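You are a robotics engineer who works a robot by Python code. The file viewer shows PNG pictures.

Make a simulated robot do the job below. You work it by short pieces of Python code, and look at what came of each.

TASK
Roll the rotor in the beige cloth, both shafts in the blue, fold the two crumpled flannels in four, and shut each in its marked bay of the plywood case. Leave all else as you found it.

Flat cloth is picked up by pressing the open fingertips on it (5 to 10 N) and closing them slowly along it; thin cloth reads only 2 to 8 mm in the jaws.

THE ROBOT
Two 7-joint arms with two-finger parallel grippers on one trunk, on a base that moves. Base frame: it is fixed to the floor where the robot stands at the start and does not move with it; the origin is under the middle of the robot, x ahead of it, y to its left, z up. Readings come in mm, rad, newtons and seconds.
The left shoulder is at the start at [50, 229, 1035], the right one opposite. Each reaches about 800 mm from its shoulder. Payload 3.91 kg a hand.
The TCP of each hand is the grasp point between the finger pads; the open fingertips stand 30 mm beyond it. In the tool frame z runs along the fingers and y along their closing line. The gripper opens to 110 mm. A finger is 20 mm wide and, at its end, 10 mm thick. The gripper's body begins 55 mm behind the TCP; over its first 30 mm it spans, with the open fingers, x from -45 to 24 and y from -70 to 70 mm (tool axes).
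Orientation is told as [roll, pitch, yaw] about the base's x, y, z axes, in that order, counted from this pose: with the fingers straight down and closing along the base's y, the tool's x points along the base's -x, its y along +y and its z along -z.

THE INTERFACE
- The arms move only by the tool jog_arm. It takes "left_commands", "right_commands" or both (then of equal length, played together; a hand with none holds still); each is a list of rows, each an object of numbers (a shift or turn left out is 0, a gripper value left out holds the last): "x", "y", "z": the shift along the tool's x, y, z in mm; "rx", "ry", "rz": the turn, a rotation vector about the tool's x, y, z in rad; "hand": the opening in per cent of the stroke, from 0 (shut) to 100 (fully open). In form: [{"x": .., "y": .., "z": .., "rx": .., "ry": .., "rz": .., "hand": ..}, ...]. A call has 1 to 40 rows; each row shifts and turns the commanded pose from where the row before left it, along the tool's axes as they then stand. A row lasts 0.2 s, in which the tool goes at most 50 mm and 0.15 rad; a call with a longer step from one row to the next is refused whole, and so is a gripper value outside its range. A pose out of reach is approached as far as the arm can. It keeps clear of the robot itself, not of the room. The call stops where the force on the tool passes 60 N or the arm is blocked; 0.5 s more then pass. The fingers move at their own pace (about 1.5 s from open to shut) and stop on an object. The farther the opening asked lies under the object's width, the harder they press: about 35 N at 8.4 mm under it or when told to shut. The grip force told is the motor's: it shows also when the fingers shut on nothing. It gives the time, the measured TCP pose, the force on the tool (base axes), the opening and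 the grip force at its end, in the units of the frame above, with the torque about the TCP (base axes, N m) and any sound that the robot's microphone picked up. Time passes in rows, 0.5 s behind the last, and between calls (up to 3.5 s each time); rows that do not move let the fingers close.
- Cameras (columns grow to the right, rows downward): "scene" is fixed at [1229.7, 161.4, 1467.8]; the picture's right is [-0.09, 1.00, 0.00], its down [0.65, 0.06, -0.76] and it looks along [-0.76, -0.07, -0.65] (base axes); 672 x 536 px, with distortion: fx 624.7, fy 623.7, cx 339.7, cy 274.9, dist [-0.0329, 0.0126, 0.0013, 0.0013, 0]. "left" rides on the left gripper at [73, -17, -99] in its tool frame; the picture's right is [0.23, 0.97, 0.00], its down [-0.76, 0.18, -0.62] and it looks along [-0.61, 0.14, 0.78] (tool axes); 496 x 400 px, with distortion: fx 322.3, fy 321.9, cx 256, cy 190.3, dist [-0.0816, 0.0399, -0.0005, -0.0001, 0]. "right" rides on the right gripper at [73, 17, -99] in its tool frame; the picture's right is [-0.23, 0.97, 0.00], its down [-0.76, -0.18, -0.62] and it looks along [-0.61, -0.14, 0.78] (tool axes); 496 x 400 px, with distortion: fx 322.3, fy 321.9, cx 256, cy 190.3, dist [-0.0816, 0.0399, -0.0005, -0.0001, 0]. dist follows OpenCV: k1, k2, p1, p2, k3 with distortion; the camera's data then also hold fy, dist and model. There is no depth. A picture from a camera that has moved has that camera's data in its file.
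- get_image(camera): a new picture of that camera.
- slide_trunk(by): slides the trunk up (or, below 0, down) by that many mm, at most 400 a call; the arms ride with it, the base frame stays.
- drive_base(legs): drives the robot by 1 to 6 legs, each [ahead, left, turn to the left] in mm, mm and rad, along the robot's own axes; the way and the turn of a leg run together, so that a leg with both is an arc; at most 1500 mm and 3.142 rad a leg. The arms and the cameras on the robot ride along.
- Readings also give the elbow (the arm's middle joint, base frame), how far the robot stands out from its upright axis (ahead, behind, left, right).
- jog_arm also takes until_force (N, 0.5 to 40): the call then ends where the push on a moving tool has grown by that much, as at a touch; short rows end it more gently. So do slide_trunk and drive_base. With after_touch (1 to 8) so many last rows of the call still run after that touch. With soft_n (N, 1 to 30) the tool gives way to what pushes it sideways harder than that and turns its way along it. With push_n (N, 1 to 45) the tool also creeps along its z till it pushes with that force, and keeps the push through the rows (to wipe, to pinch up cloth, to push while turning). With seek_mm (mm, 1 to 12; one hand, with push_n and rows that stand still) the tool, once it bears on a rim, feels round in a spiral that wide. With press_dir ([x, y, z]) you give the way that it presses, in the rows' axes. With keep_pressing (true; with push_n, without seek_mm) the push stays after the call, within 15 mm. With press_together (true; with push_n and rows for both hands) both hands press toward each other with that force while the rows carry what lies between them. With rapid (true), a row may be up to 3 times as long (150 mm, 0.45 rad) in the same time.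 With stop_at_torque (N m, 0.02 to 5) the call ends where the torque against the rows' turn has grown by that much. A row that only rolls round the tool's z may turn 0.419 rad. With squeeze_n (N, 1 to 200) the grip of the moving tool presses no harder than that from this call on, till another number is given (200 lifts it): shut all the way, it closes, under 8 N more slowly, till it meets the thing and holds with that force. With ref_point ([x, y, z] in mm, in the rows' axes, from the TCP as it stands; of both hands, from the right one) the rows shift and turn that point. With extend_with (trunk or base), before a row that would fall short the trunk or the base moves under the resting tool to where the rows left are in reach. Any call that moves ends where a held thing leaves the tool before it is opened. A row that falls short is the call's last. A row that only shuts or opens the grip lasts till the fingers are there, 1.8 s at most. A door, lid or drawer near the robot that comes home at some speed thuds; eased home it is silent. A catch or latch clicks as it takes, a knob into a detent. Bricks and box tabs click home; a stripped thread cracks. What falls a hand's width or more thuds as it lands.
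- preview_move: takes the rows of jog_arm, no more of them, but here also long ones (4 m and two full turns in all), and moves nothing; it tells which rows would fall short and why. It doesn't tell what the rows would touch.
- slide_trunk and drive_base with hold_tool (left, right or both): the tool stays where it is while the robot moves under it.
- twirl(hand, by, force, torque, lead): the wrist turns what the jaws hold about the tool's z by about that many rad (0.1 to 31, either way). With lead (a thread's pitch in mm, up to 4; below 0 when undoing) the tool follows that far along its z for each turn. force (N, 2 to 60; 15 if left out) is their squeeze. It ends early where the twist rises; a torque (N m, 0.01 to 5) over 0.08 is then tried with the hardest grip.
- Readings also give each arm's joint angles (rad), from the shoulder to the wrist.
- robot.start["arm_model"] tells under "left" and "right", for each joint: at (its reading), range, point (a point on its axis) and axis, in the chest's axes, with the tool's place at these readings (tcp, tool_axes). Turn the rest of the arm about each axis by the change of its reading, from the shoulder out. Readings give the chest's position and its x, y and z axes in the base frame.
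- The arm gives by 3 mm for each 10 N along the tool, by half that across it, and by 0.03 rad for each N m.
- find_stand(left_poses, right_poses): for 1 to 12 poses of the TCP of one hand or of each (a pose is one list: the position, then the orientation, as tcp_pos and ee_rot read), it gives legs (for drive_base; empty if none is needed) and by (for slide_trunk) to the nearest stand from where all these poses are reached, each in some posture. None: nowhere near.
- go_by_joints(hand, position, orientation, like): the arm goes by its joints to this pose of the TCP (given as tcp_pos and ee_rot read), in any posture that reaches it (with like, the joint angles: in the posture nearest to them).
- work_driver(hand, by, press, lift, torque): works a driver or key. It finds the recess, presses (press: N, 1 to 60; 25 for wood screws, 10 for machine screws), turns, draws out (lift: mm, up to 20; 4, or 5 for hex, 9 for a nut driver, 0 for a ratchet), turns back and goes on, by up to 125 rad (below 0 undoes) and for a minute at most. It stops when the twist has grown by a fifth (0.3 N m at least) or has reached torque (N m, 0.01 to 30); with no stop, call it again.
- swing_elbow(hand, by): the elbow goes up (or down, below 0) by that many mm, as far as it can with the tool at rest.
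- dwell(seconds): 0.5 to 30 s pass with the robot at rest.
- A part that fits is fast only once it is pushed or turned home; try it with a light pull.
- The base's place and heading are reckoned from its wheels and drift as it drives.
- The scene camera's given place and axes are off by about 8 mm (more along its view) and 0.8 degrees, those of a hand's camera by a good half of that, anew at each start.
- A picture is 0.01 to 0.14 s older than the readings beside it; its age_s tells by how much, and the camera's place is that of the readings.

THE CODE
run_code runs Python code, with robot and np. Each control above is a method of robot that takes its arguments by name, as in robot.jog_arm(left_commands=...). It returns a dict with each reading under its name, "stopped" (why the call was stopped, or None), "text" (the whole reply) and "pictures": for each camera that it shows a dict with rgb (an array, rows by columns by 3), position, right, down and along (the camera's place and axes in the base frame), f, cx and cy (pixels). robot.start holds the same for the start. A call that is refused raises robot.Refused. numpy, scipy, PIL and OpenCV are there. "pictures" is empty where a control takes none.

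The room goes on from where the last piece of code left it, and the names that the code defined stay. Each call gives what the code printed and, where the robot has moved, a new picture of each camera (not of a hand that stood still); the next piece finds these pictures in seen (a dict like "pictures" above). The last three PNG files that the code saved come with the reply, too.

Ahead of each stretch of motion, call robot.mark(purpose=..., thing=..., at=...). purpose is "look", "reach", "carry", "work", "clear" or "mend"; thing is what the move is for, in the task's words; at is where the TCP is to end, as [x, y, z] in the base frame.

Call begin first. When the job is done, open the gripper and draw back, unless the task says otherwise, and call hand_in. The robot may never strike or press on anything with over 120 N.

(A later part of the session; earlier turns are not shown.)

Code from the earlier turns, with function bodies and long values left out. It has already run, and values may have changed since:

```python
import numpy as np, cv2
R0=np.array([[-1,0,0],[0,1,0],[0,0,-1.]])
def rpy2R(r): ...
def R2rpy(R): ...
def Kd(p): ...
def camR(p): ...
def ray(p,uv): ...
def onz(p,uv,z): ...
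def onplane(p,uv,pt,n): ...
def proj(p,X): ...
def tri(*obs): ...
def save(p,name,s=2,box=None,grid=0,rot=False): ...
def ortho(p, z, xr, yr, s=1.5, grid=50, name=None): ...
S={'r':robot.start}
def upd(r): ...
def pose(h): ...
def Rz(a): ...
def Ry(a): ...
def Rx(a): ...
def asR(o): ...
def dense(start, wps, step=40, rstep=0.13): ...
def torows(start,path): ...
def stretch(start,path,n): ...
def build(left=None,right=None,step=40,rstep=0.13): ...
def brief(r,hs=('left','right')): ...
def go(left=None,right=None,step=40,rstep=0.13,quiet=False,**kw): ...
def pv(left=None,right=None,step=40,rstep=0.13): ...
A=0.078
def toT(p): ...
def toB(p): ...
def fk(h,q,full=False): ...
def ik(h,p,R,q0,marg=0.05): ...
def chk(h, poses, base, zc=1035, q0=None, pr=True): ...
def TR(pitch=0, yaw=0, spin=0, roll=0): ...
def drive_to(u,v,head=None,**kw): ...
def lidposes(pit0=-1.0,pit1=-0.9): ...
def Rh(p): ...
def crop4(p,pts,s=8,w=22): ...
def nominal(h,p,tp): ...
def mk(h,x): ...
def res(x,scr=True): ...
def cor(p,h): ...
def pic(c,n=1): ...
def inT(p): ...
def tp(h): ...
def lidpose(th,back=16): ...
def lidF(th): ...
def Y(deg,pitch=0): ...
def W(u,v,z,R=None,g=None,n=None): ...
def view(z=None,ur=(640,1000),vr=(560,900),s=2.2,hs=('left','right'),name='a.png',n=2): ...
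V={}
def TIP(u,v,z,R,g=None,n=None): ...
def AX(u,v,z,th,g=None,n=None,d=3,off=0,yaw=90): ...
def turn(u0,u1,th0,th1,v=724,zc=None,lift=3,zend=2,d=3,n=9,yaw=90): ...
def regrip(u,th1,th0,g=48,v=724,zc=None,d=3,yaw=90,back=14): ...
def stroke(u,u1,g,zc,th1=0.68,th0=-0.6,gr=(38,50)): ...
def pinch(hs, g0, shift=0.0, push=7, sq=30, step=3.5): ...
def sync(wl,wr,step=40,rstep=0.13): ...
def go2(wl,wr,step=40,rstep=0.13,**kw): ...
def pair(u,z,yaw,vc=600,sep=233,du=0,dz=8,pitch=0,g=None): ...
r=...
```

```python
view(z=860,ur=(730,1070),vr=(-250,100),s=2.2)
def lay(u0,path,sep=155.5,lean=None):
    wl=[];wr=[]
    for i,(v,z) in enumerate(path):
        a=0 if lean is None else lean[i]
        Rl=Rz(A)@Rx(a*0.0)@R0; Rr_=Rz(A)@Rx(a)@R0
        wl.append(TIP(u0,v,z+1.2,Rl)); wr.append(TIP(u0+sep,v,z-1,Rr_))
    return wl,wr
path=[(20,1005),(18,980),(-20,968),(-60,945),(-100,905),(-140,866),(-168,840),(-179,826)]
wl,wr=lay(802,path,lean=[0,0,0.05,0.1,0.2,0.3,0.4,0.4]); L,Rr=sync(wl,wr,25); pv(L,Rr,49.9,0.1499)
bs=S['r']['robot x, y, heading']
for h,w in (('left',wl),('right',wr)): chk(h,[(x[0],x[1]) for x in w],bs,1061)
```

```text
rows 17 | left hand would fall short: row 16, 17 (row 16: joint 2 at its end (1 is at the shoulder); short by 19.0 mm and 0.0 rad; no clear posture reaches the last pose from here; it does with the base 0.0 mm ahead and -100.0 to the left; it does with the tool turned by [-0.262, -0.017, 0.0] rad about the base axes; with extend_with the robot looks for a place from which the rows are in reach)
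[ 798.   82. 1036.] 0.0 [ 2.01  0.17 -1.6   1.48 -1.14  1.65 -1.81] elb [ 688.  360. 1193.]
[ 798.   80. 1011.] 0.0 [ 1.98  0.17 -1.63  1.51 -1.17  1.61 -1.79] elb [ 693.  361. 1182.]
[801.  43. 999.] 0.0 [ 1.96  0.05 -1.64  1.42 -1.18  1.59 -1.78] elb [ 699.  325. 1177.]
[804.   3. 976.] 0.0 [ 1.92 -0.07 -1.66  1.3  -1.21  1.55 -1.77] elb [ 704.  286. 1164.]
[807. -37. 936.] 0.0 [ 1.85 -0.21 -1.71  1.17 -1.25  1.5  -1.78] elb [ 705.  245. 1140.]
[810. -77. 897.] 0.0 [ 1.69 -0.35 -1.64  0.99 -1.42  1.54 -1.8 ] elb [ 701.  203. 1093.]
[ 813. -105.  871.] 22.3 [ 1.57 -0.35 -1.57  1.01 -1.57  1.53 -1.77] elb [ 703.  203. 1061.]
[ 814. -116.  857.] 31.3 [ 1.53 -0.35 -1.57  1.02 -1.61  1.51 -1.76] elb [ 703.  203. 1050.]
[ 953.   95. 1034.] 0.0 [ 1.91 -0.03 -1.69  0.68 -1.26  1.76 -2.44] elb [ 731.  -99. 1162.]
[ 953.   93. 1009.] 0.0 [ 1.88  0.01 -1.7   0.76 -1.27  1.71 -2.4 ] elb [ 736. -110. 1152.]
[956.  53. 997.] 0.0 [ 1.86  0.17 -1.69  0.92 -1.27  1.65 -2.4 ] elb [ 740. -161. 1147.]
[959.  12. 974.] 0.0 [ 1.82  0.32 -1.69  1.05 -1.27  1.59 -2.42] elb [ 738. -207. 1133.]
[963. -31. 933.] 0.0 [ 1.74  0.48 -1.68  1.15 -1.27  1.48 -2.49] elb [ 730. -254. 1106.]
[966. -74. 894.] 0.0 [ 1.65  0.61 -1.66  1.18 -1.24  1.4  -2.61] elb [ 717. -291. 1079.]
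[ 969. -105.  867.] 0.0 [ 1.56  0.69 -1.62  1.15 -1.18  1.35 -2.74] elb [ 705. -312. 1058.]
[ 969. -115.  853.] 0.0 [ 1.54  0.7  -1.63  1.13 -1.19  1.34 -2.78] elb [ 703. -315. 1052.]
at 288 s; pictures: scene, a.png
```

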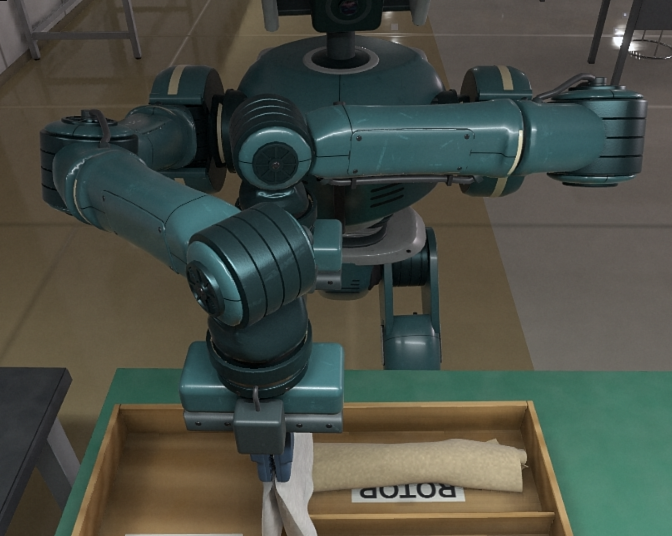

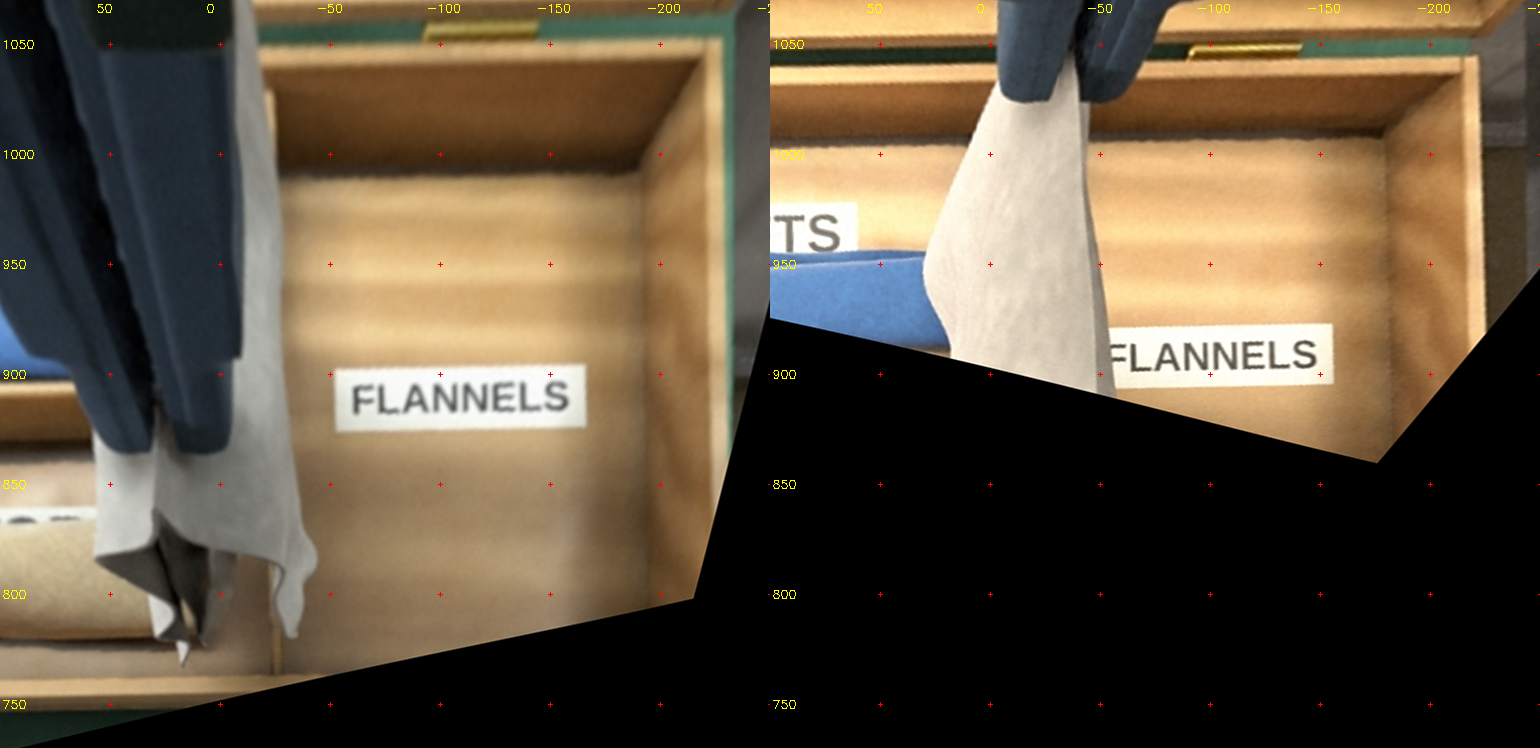

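```python
def lay(u0,path,sep=155.5,leanL=None,leanR=None):
    wl=[];wr=[]
    for i,(v,z) in enumerate(path):
        wl.append(TIP(u0,v,z+1.2,Rz(A)@Rx(leanL[i])@R0)); wr.append(TIP(u0+sep,v,z-1,Rz(A)@Rx(leanR[i])@R0))
    return wl,wr
path=[(22,1005),(20,982),(-22,970),(-62,947),(-103,907),(-143,868),(-171,842),(-183,828)]
lL=[0,0,0,0,0.03,0.08,0.12,0.12]; lR=[0,0,0.05,0.1,0.2,0.3,0.35,0.35]
wl,wr=lay(808,path,leanL=lL,leanR=lR)
for bv,dh in ((48,-0.17),(20,-0.1),(15,-0.15)):
    b=toB([385,bv,0]); print(bv,dh,[round(chk(h,[(x[0],x[1]) for x in w],(b[0],b[1],A+dh),1061,pr=False)[0],1) for h,w in (('left',wl),('right',wr))])
b=toB([385,15,0])
for h,w in (('left',wl),('right',wr)): chk(h,[(x[0],x[1]) for x in w],(b[0],b[1],A-0.15),1061)
```

```text
48 -0.17 [np.float64(9.9), np.float64(14.8)]
20 -0.1 [np.float64(7.6), np.float64(9.7)]
15 -0.15 [np.float64(0.0), np.float64(22.8)]
[ 804.   85. 1036.] 0.0 [ 2.03  0.46 -1.62  1.7  -1.14  1.67 -1.74] elb [ 714.  369. 1189.]
[ 804.   83. 1013.] 0.0 [ 2.    0.46 -1.65  1.73 -1.17  1.62 -1.72] elb [ 718.  370. 1179.]
[ 807.   41. 1001.] 0.0 [ 1.97  0.33 -1.66  1.64 -1.19  1.59 -1.69] elb [ 730.  331. 1177.]
[810.   1. 978.] 0.0 [ 1.93  0.21 -1.68  1.55 -1.22  1.55 -1.67] elb [ 740.  293. 1168.]
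[814. -41. 938.] 0.0 [ 1.87  0.06 -1.73  1.43 -1.26  1.51 -1.66] elb [ 746.  246. 1148.]
[817. -82. 899.] 0.0 [ 1.79 -0.12 -1.78  1.23 -1.29  1.51 -1.68] elb [ 743.  192. 1125.]
[ 819. -111.  873.] 0.0 [ 1.74 -0.26 -1.81  1.04 -1.31  1.53 -1.73] elb [ 732.  150. 1104.]
[ 820. -123.  859.] 0.0 [ 1.7  -0.31 -1.83  0.97 -1.32  1.52 -1.75] elb [ 727.  136. 1094.]
[ 959.   97. 1034.] 22.8 [ 1.88 -0.35 -1.57  0.36 -1.37  1.76 -2.56] elb [ 695.  -81. 1147.]
[ 959.   95. 1011.] 17.6 [ 1.84 -0.35 -1.57  0.37 -1.4   1.74 -2.56] elb [ 699.  -82. 1135.]
[962.  52. 999.] 0.0 [ 1.81 -0.27 -1.57  0.38 -1.39  1.74 -2.62] elb [ 708. -105. 1130.]
[966.  10. 976.] 0.0 [ 1.76 -0.04 -1.55  0.68 -1.38  1.66 -2.55] elb [ 721. -175. 1118.]
[969. -34. 935.] 0.0 [ 1.66  0.15 -1.53  0.86 -1.37  1.56 -2.57] elb [ 722. -235. 1091.]
[972. -76. 896.] 0.0 [ 1.57  0.29 -1.51  0.93 -1.34  1.48 -2.66] elb [ 714. -277. 1062.]
[ 975. -106.  869.] 0.0 [ 1.51  0.35 -1.49  0.92 -1.33  1.44 -2.74] elb [ 707. -296. 1045.]
[ 976. -118.  855.] 0.0 [ 1.49  0.37 -1.5   0.91 -1.33  1.43 -2.77] elb [ 704. -301. 1038.]
at 288 s; pictures: none, as the robot has not moved
```

```python
lL=[0]*8
wl,wr=lay(806,path,leanL=lL,leanR=lR)
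b=toB([382,0,0]); print([round(chk(h,[(x[0],x[1]) for x in w[2:]],(b[0],b[1],A-0.02),1061,pr=False)[0],1) for h,w in (('left',wl),('right',wr))])
r=go2(wl[:2],wr[:2],20)
r=drive_to(382,0,head=S['r']['robot x, y, heading'][2]-0.005)
print(tp('left'),tp('right'))
L,Rr=sync(wl[3:],wr[3:],22); pv(L,Rr,49.9,0.1499)
```

```text
[np.float64(0.0), np.float64(0.0)]
sep [155, 155, 155, 155]
t 289.1 stopped: None base [376.7, 77.6, 0.066] chest [380.3, 77.8, 1060.9]
  left [801.7, 82.7, 1013.0] [-0.002, -0.004, 0.078] F [0.4, -0.2, 0.1] M [0.03, -0.01, 0.0] gap 3.4 35.3 elb [695.0, 362.9, 1181.1] q [1.974, 0.171, -1.618, 1.513, -1.178, 1.616, -1.792]
  right [957.0, 94.0, 1010.5] [0.0, 0.002, 0.073] F [0.3, 0.0, 0.1] M [0.01, 0.1, 0.02] gap 3.1 35.0 elb [741.1, -108.9, 1152.0] q [1.878, 0.01, -1.695, 0.754, -1.271, 1.716, -2.396]
  >> left joints allow a turn about the tool's z of: [1.222, -5.411]
  >> right joints allow a turn about the tool's z of: [5.585, -0.524]
t 290.5 stopped: None base [386.8, 34.4, 0.069] chest [384.8, 31.2, 1060.6]
  left [805.8, 33.4, 1013.4] [0.0, -0.003, 0.073] F [0.4, -0.1, -0.2] M [0.01, 0.0, 0.0] gap 3.4 34.9 elb [700.8, 315.0, 1182.1] q [1.976, 0.169, -1.616, 1.513, -1.176, 1.616, -1.792]
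  right [961.3, 44.7, 1010.7] [0.0, 0.002, 0.077] F [0.0, -0.3, -0.1] M [0.05, 0.06, 0.02] gap 3.1 35.6 elb [745.2, -157.2, 1151.9] q [1.878, 0.01, -1.695, 0.754, -1.272, 1.716, -2.405]
base T [388.3   4.2   0. ] stands [620.0, 300.0, 320.0, 300.0]
[ 805.953  -29.49  1013.4  ] [ 961.86   -30.341 1010.7  ]
rows 12 | every row is in reach
at 290 s; pictures: scene, right, left
```

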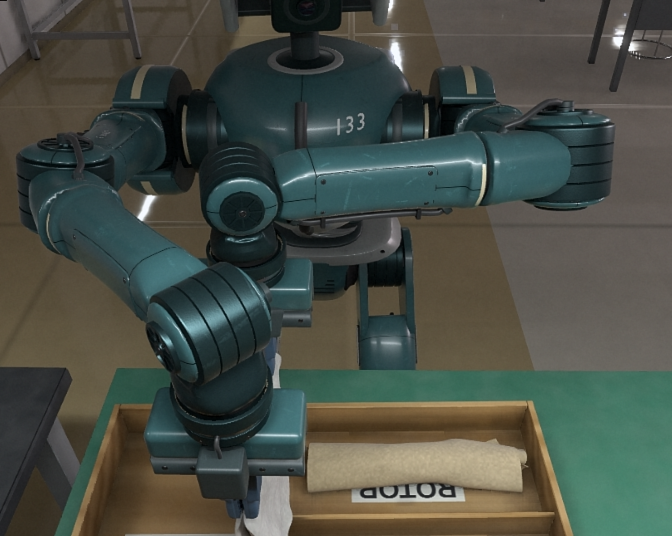

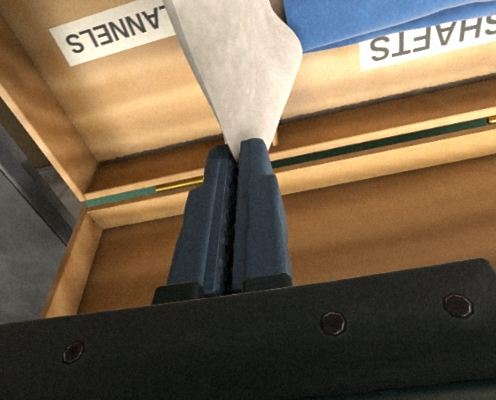

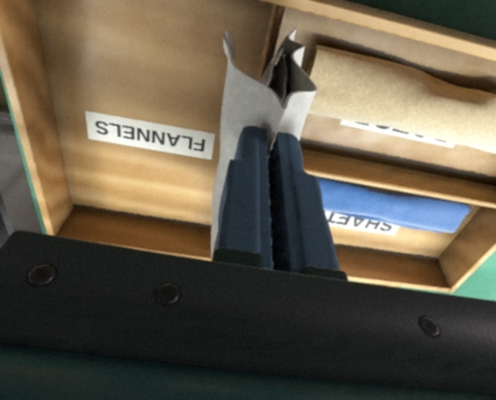

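```python
path=[(18,985),(18,962),(-25,960),(-62,945)]
wl,wr=lay(806,path,leanL=[0]*4,leanR=[0.15]*4); L,Rr=sync(wl,wr,20); pv(L,Rr,49.9,0.1499)
r=go2(wl,wr,20)
save(pic('left',2),'a.png',4,box=(140,0,400,200))
```

```text
rows 10 | every row is in reach
sep [155, 155, 155, 155, 155, 155, 155, 155, 155, 155]
t 293.6 stopped: None base [386.8, 34.2, 0.069] chest [384.9, 31.3, 1060.2]
  left [808.5, 0.8, 975.4] [0.0, -0.003, 0.082] F [0.5, 0.0, -0.1] M [0.01, 0.02, -0.02] gap 3.4 35.1 elb [711.1, 285.0, 1164.1] q [1.916, 0.073, -1.655, 1.464, -1.225, 1.552, -1.752]
  right [963.7, 8.8, 973.5] [0.15, 0.003, 0.078] F [-0.1, 0.2, -0.3] M [-0.04, 0.03, 0.03] gap 3.1 35.1 elb [752.1, -226.9, 1127.0] q [1.794, 0.236, -1.642, 0.998, -1.265, 1.573, -2.381]
  >> left joints allow a turn about the tool's z of: [1.222, -5.411]
  >> right joints allow a turn about the tool's z of: [5.585, -0.524]
at 294 s; pictures: scene, right, left, a.png
```

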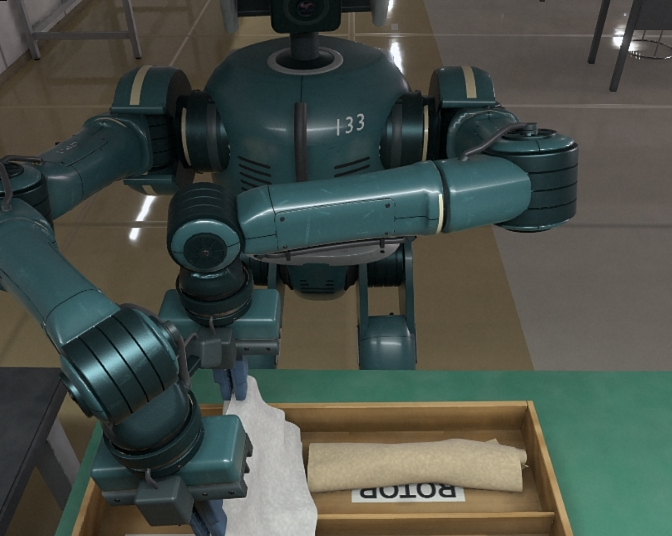

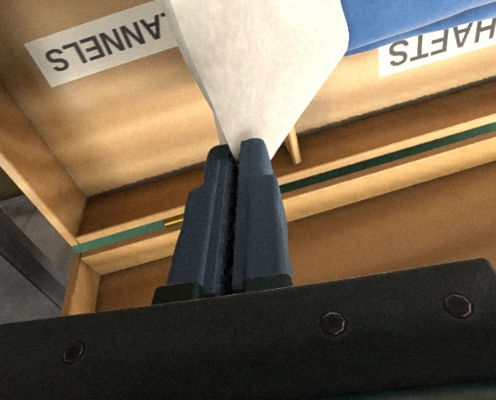

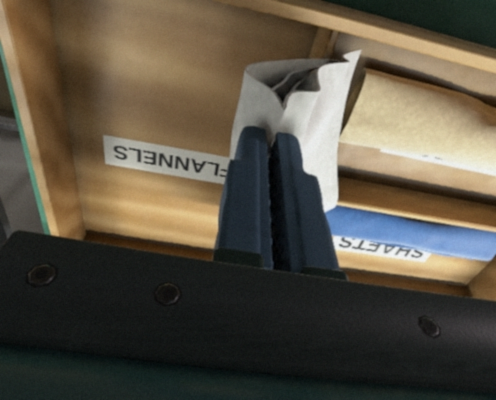

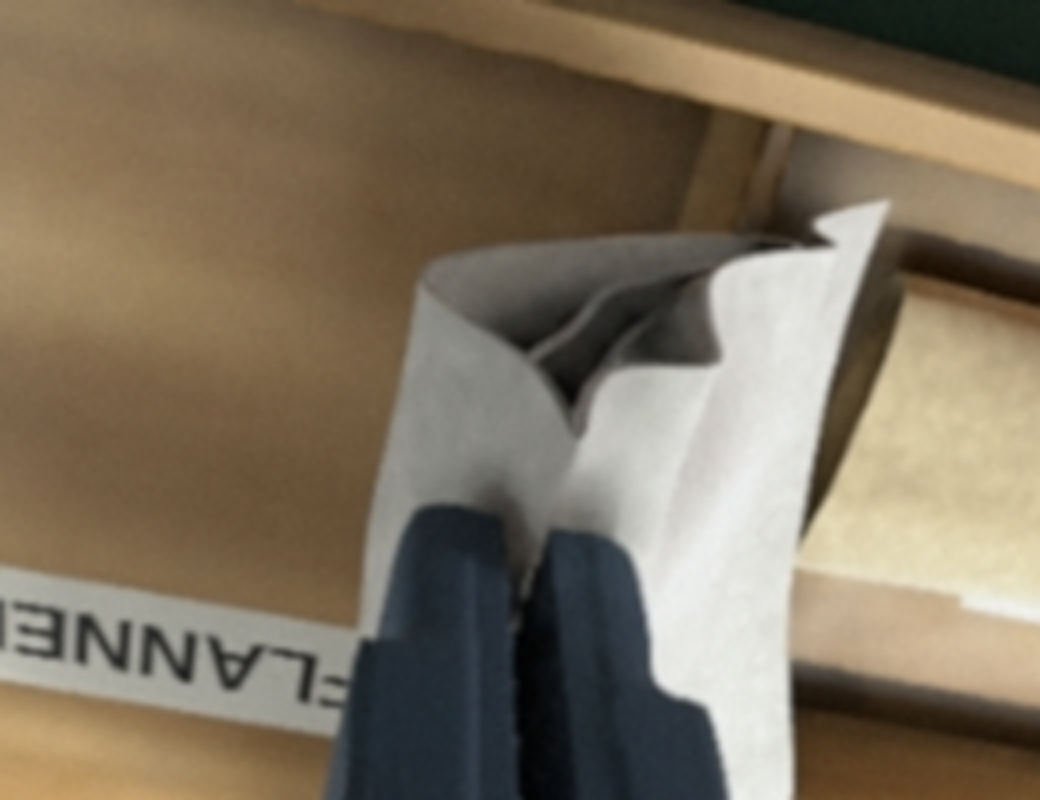

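```python
path=[(-103,909),(-143,872),(-168,847),(-180,830)]
wl,wr=lay(808,path,leanL=[0.03,0.06,0.1,0.1],leanR=[0.2,0.28,0.33,0.33]); L,Rr=sync(wl,wr,20); p_=pv(L,Rr,49.9,0.1499)
if 'every row' in p_['text']:
    r=go2(wl,wr,20)
    view(z=822,ur=(750,1050),vr=(-240,20),s=2.6)
```

```text
rows 10 | every row is in reach
sep [155, 155, 155, 155, 155, 155, 155, 155, 155, 155]
t 296.5 stopped: None base [386.8, 34.2, 0.069] chest [384.5, 30.9, 1057.2]
  left [819.5, -119.0, 862.2] [0.096, 0.003, 0.075] F [0.7, 0.0, 0.2] M [0.01, 0.02, -0.01] gap 3.4 35.6 elb [704.0, 139.9, 1053.1] q [1.557, -0.41, -1.573, 0.894, -1.606, 1.66, -1.831]
  right [975.6, -113.6, 857.6] [0.328, -0.001, 0.078] F [-0.2, -0.3, 0.6] M [0.02, 0.08, 0.03] gap 3.1 35.1 elb [726.9, -334.9, 1058.9] q [1.585, 0.604, -1.665, 1.169, -1.241, 1.326, -2.634]
  >> left joints allow a turn about the tool's z of: [1.047, -4.712]
  >> right joints allow a turn about the tool's z of: [5.934, -0.349]
at 297 s; pictures: scene, right, left, a.png
```

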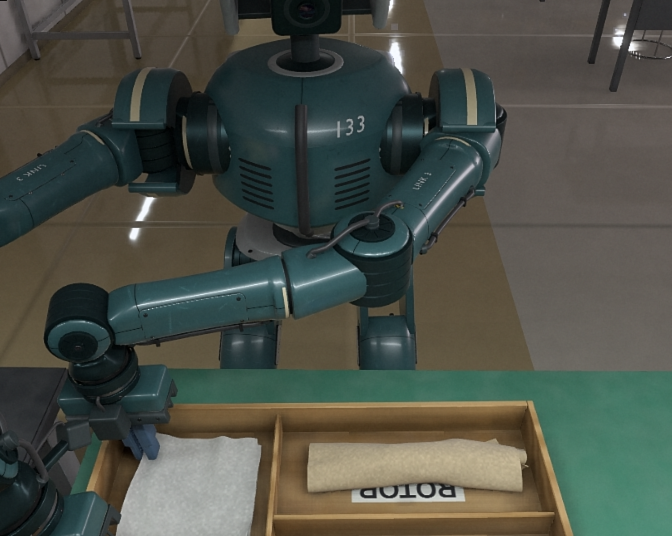

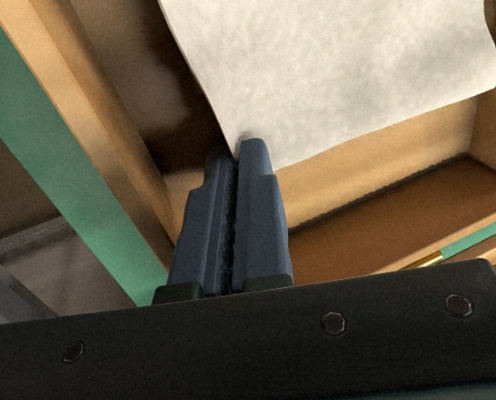

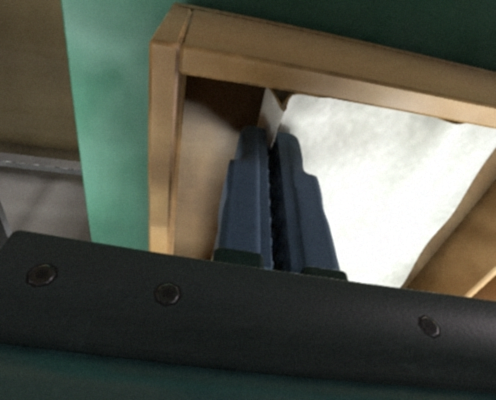

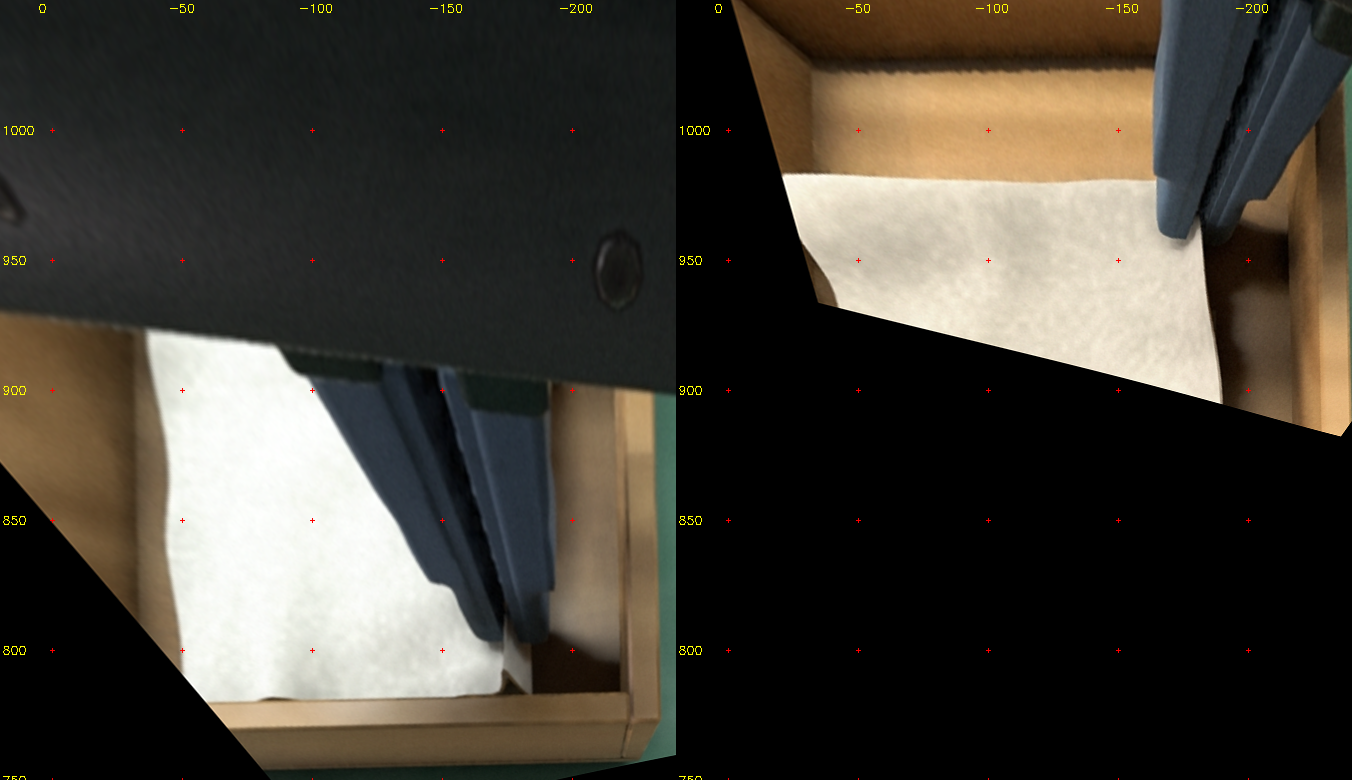

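```python
wl=[TIP(808,-186,831,Rz(A)@Rx(0.04)@R0,None,3)]; wr=[TIP(963.5,-192,828,Rz(A)@Rx(0.12)@R0,None,3)]
r=go(wl,wr,until_force=4)
save(pic('right',2),'a.png',2)
```

```text
t 297.7 stopped: None base [386.8, 34.2, 0.069] chest [384.5, 30.8, 1057.4]
  left [820.1, -124.0, 860.4] [0.047, 0.0, 0.073] F [0.6, 0.3, 0.5] M [0.02, 0.0, -0.01] gap 3.4 34.8 elb [706.9, 146.0, 1051.0] q [1.548, -0.389, -1.564, 0.927, -1.609, 1.616, -1.819]
  right [975.4, -120.8, 858.4] [0.12, -0.003, 0.08] F [-0.5, 0.6, 0.7] M [0.03, 0.03, 0.01] gap 3.1 34.0 elb [733.9, -319.2, 1075.1] q [1.648, 0.543, -1.747, 1.178, -1.36, 1.4, -2.543]
  >> left joints allow a turn about the tool's z of: [1.047, -4.712]
  >> right joints allow a turn about the tool's z of: [5.76, -0.349]
at 298 s; pictures: scene, right, left, a.png
```

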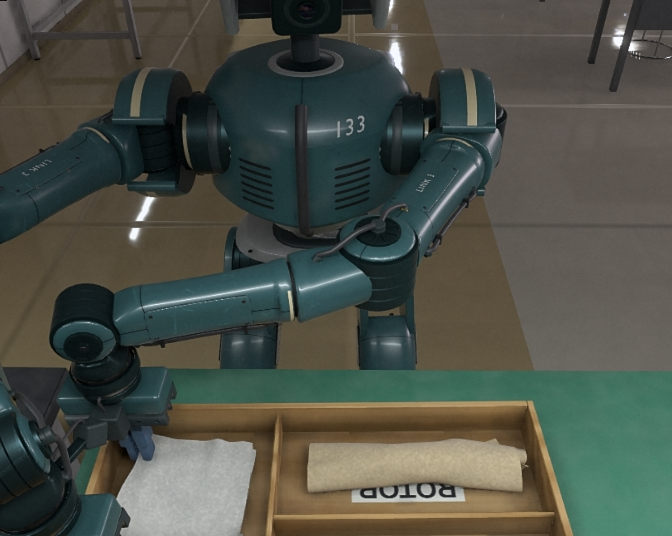

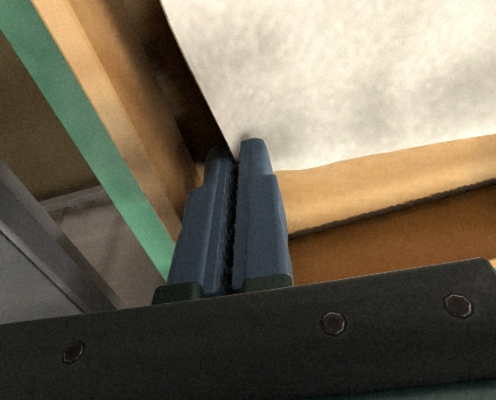

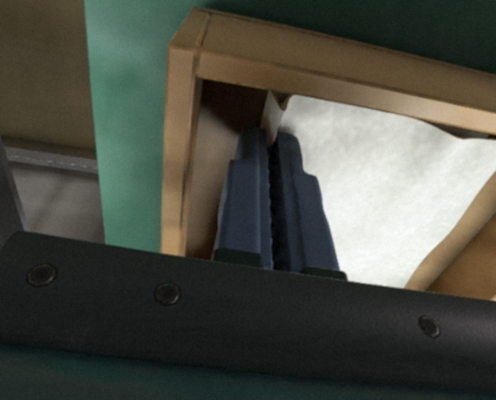

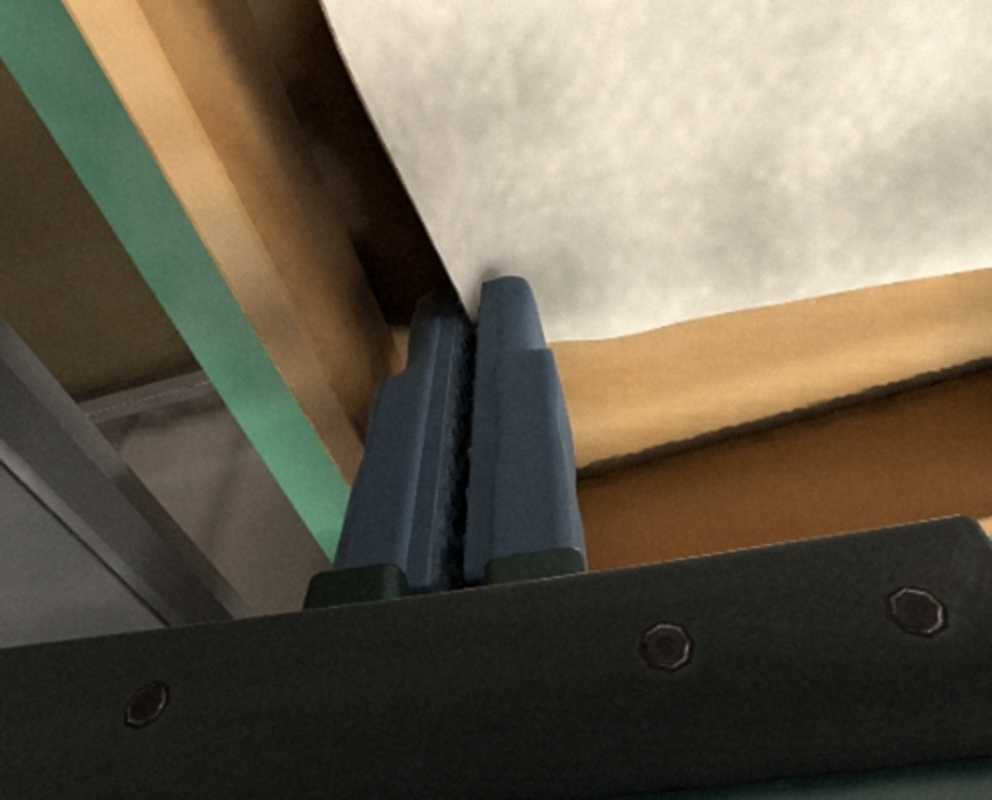

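```python
robot.mark(purpose='clear',thing='folded white flannel in the FLANNELS bay',at=list(map(float,toB([780,-130,1020]))))
r=upd(robot.jog_arm(left_commands=[{'hand':13},{},{'z':-8},{'z':-20},{'z':-30,'y':3}],right_commands=[{'y':3,'hand':13},{},{'z':-8,'y':2},{'z':-20,'y':3},{'z':-30,'y':4}]))
wl=[W(800,-130,950,Y(0),60),W(790,60,1020,Y(5),100),W(800,230,1080,Y(15),100)]
wr=[W(955,-185,960,Y(0),60),W(900,-170,1010,Y(0),100),W(790,-130,1030,Y(0),100)]
L,Rr=sync(wl,wr,45); pv(L,Rr,49.9,0.1499); r=go2(wl,wr,45)
view(z=822,ur=(750,1050),vr=(-240,20),s=3.2,hs=('right',),n=3)
```

```text
rows 12 | every row is in reach
sep [158, 164, 171, 185, 204, 228, 255, 270, 289, 312, 336, 363]
t 302.0 stopped: None base [386.8, 34.2, 0.069] chest [384.8, 30.7, 1060.2]
  left [780.8, 292.5, 1078.9] [-0.004, 0.0, 0.335] F [-0.2, -0.3, 0.1] M [0.04, -0.04, -0.01] gap 109.8 0.1 elb [587.0, 500.1, 1170.0] q [2.112, 0.878, -1.595, 1.765, -1.141, 1.878, -1.923]
  right [798.2, -68.3, 1030.2] [-0.005, -0.002, 0.075] F [0.5, -0.3, 0.3] M [0.05, 0.07, 0.0] gap 109.5 0.1 elb [695.0, -345.8, 1174.9] q [2.028, 0.635, -1.613, 1.831, -1.157, 1.7, -1.936]
  >> left joints allow a turn about the tool's z of: [1.047, -5.236]
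  >> right joints allow a turn about the tool's z of: [5.411, -1.047]
at 302 s; pictures: scene, right, left, a.png
```

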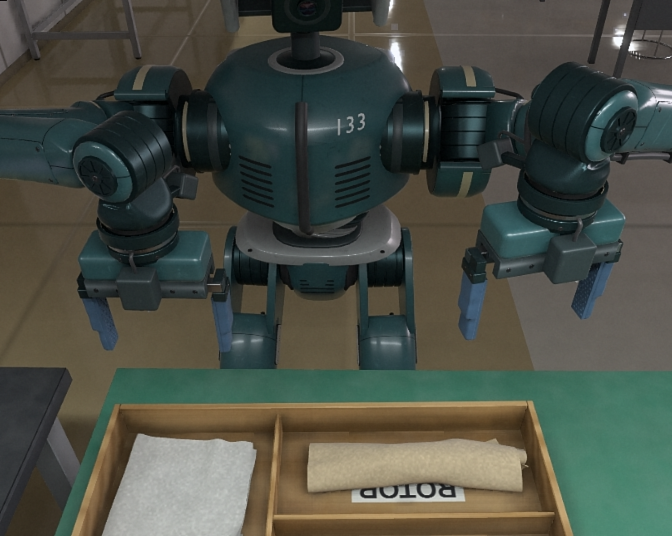

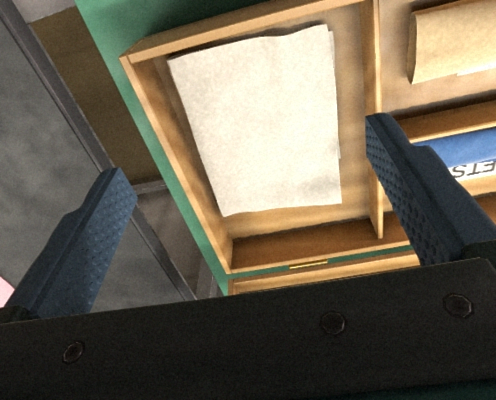

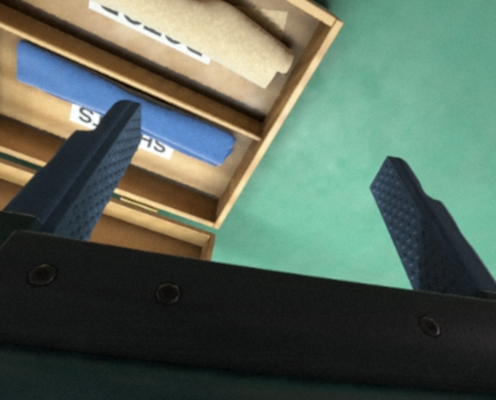

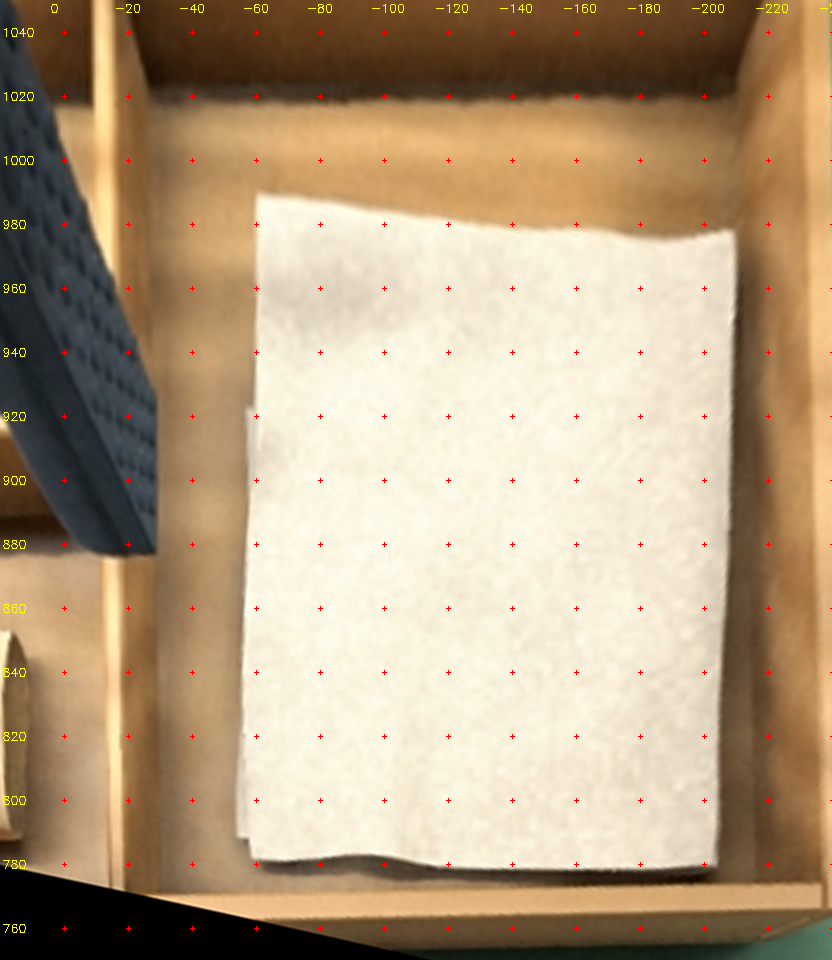

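```python
p=inT(pic('right',8)); im=p['rgb'].astype(float); q=dict(p); q['rgb']=np.clip((im-170)*3,0,255).astype(np.uint8)
save(p,'a.png',7,box=(210,100,370,230),grid=20); save(q,'b.png',5,box=(150,10,370,230),grid=20)
```

```text
at 302 s; pictures: a.png, b.png
```

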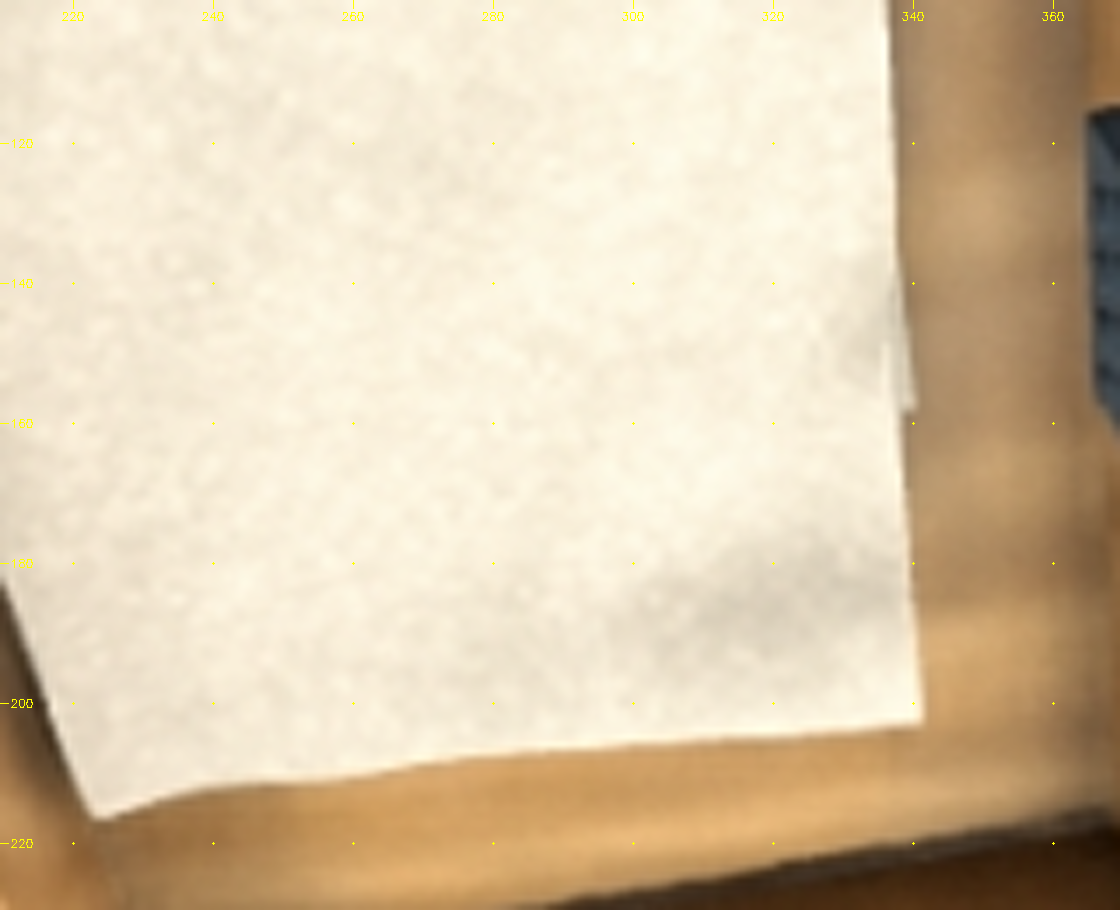

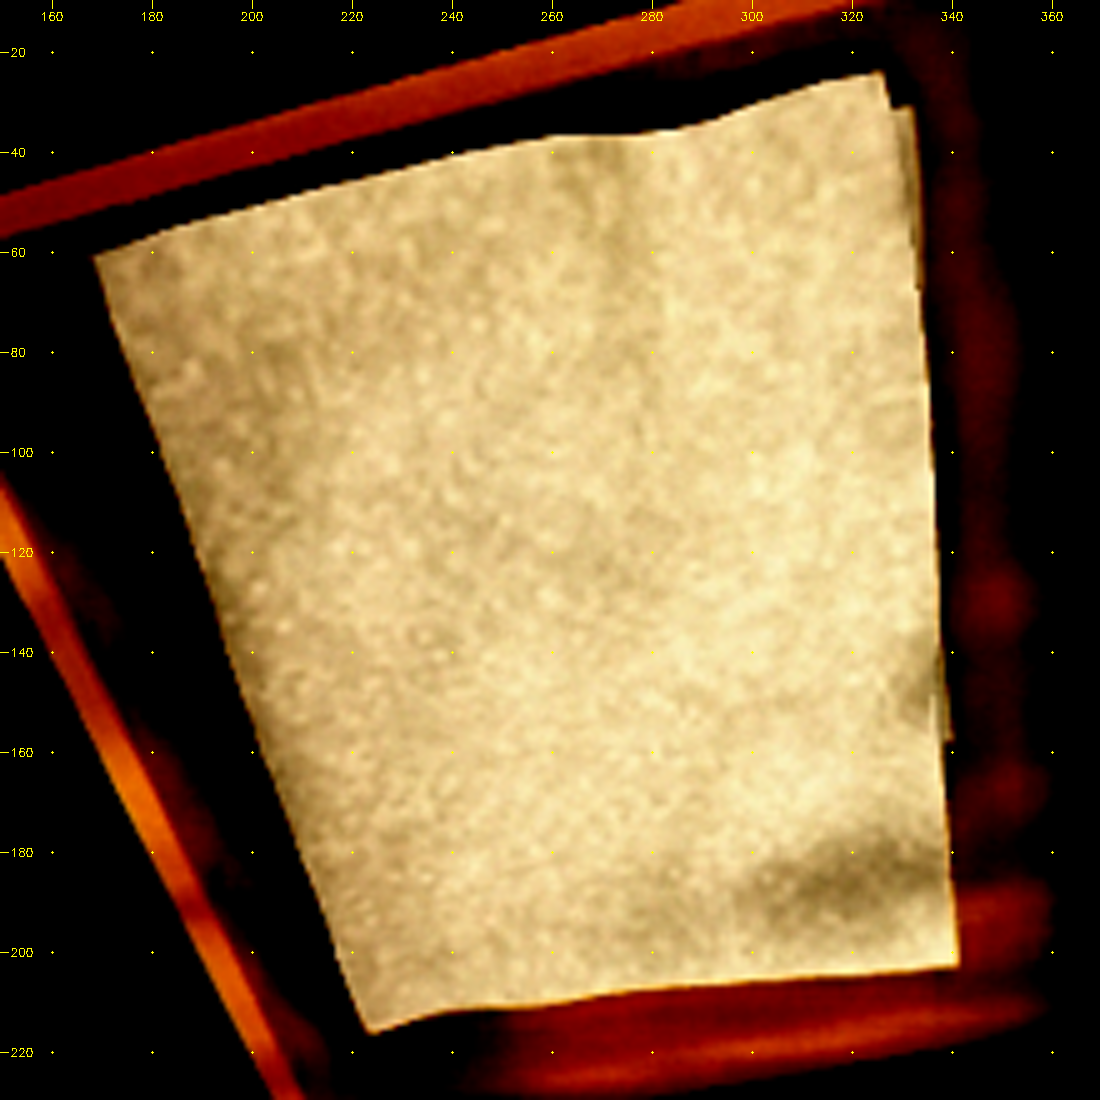

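```python
robot.mark(purpose='look',thing='edge of the folded white flannel',at=list(map(float,toB([935,45,925]))))
wr=[W(880,0,990,Y(-50),100),W(935,40,925,Y(-88),100)]; wl=[W(800,330,1080,Y(15),100)]
pv(wl,wr); r=go(wl,wr)
p=inT(pic('right',8)); c=proj(p,[950,-60,820]); print(c); x,y=int(c[0]),int(c[1]); save(p,'a.png',6,box=(max(0,x-110),max(0,y-50),x+90,y+70),grid=20)
```

```text
rows 13 | every row is in reach
t 305.1 stopped: None base [386.8, 34.2, 0.069] chest [384.5, 30.8, 1060.9]
  left [771.6, 391.5, 1079.5] [0.0, 0.0, 0.346] F [0.1, -0.3, 0.0] M [0.04, 0.01, 0.0] gap 109.8 0.1 elb [536.0, 535.9, 1150.0] q [2.166, 1.086, -1.662, 1.716, -1.22, 1.957, -2.178]
  right [928.3, 114.5, 924.9] [-0.009, 0.009, -1.459] F [0.5, 0.0, 0.0] M [-0.01, 0.08, 0.01] gap 109.5 0.1 elb [745.1, -124.0, 1127.2] q [1.806, -0.101, -1.85, 0.848, -1.182, 1.504, -0.714]
  >> left joints allow a turn about the tool's z of: [0.698, -5.236]
  >> right joints allow a turn about the tool's z of: [3.84, -2.269]
[290.679 210.34 ]
at 305 s; pictures: scene, right, left, a.png
```

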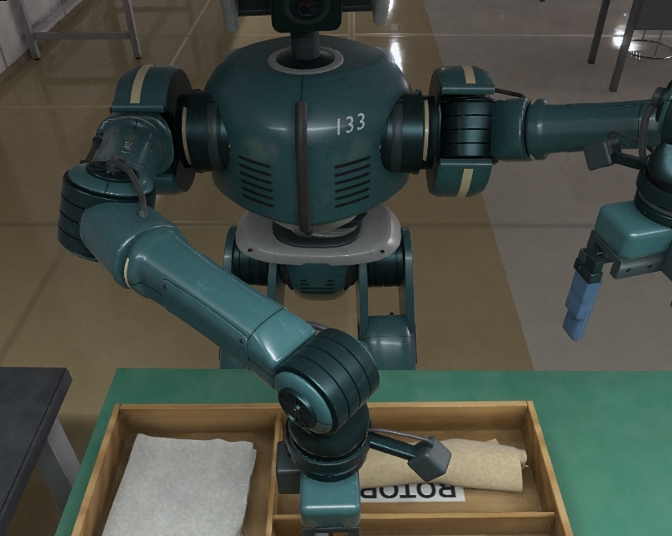

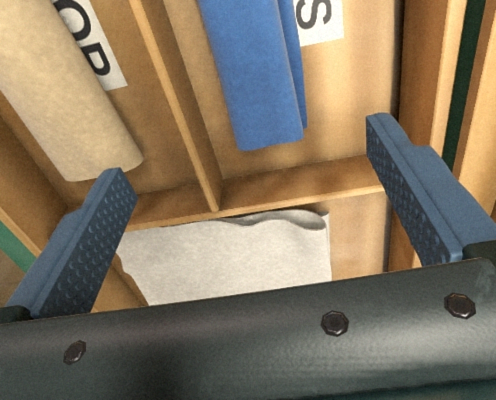

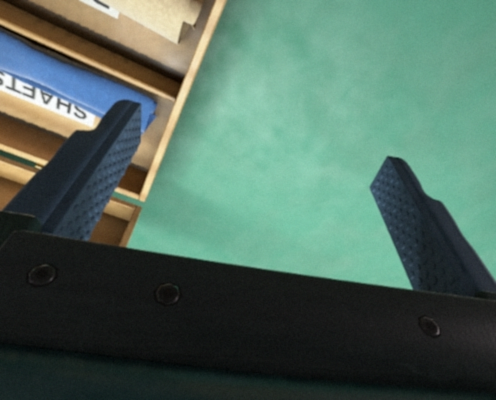

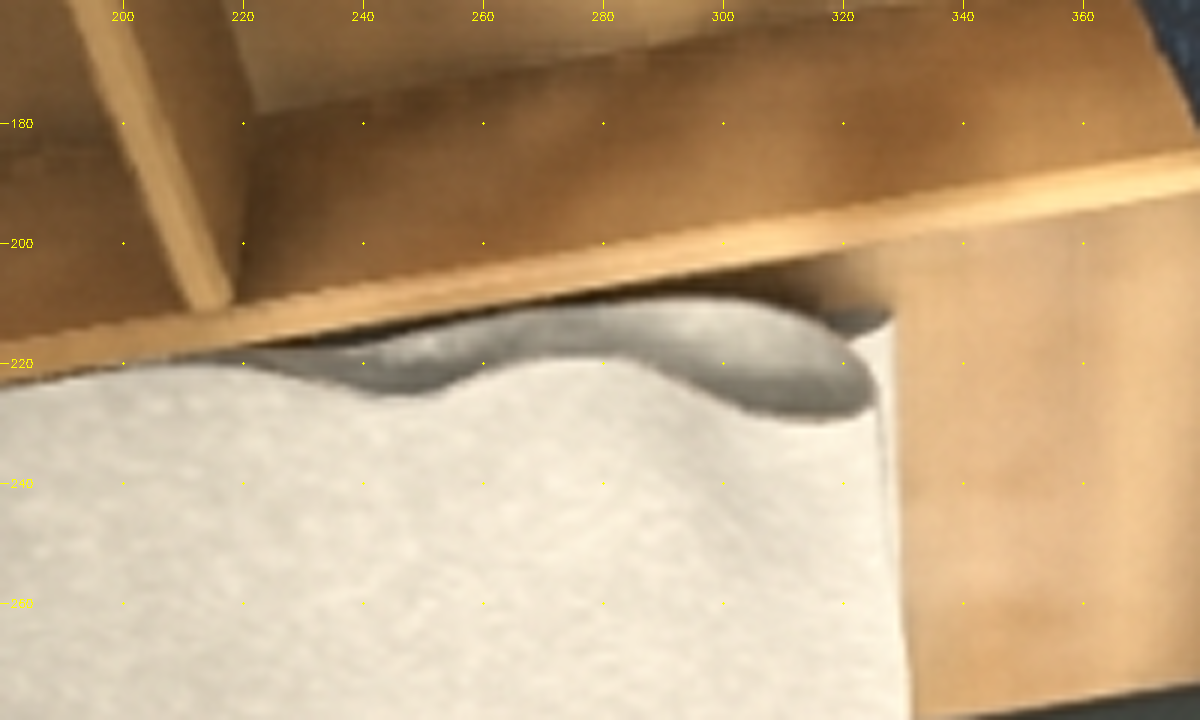

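```python
robot.mark(purpose='reach',thing='orange flannel',at=list(map(float,toB([1080,1120,900]))))
r=go([W(860,200,1080,Y(-10),100)],[W(900,0,1000,Y(-60),60),W(800,-150,1060,Y(-30),60)])
r=drive_to(445,950)
V['left']=inT(pic('left',3)); ortho(V['left'],815,(980,1260),(1000,1320),s=3.5,grid=20,name='a.png');
```

```text
t 307.3 stopped: None base [386.8, 34.2, 0.069] chest [384.7, 30.9, 1061.6]
  left [841.9, 265.4, 1080.4] [0.0, 0.003, -0.101] F [0.0, -0.4, 0.1] M [0.06, 0.0, 0.01] gap 109.8 0.1 elb [630.1, 458.1, 1179.9] q [2.063, 0.684, -1.62, 1.508, -1.197, 1.855, -2.44]
  right [809.2, -88.1, 1060.5] [0.0, -0.005, -0.44] F [0.3, 0.2, -0.2] M [-0.03, 0.05, 0.0] gap 66.6 0.0 elb [682.0, -353.9, 1193.2] q [2.115, 0.665, -1.655, 1.765, -1.107, 1.733, -1.515]
  >> left joints allow a turn about the tool's z of: [0.524, -5.76]
  >> right joints allow a turn about the tool's z of: [4.887, -1.571]
t 315.7 stopped: None base [369.6, 975.7, 0.084] chest [367.0, 973.1, 1061.7]
  left [820.4, 1214.9, 1080.1] [-0.002, 0.003, -0.084] F [0.1, 0.0, 0.0] M [0.01, 0.0, 0.0] gap 109.8 0.0 elb [605.0, 1404.1, 1180.0] q [2.063, 0.686, -1.62, 1.51, -1.197, 1.855, -2.44]
  right [793.3, 861.2, 1060.2] [-0.003, -0.005, -0.428] F [0.2, 0.0, 0.2] M [0.0, 0.03, 0.01] gap 66.6 0.0 elb [670.0, 593.2, 1193.0] q [2.114, 0.66, -1.656, 1.761, -1.105, 1.735, -1.511]
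base T [444.5 943.9   0. ] stands [520.0, 300.0, 470.0, 460.0]
at 316 s; pictures: scene, right, left, a.png
```

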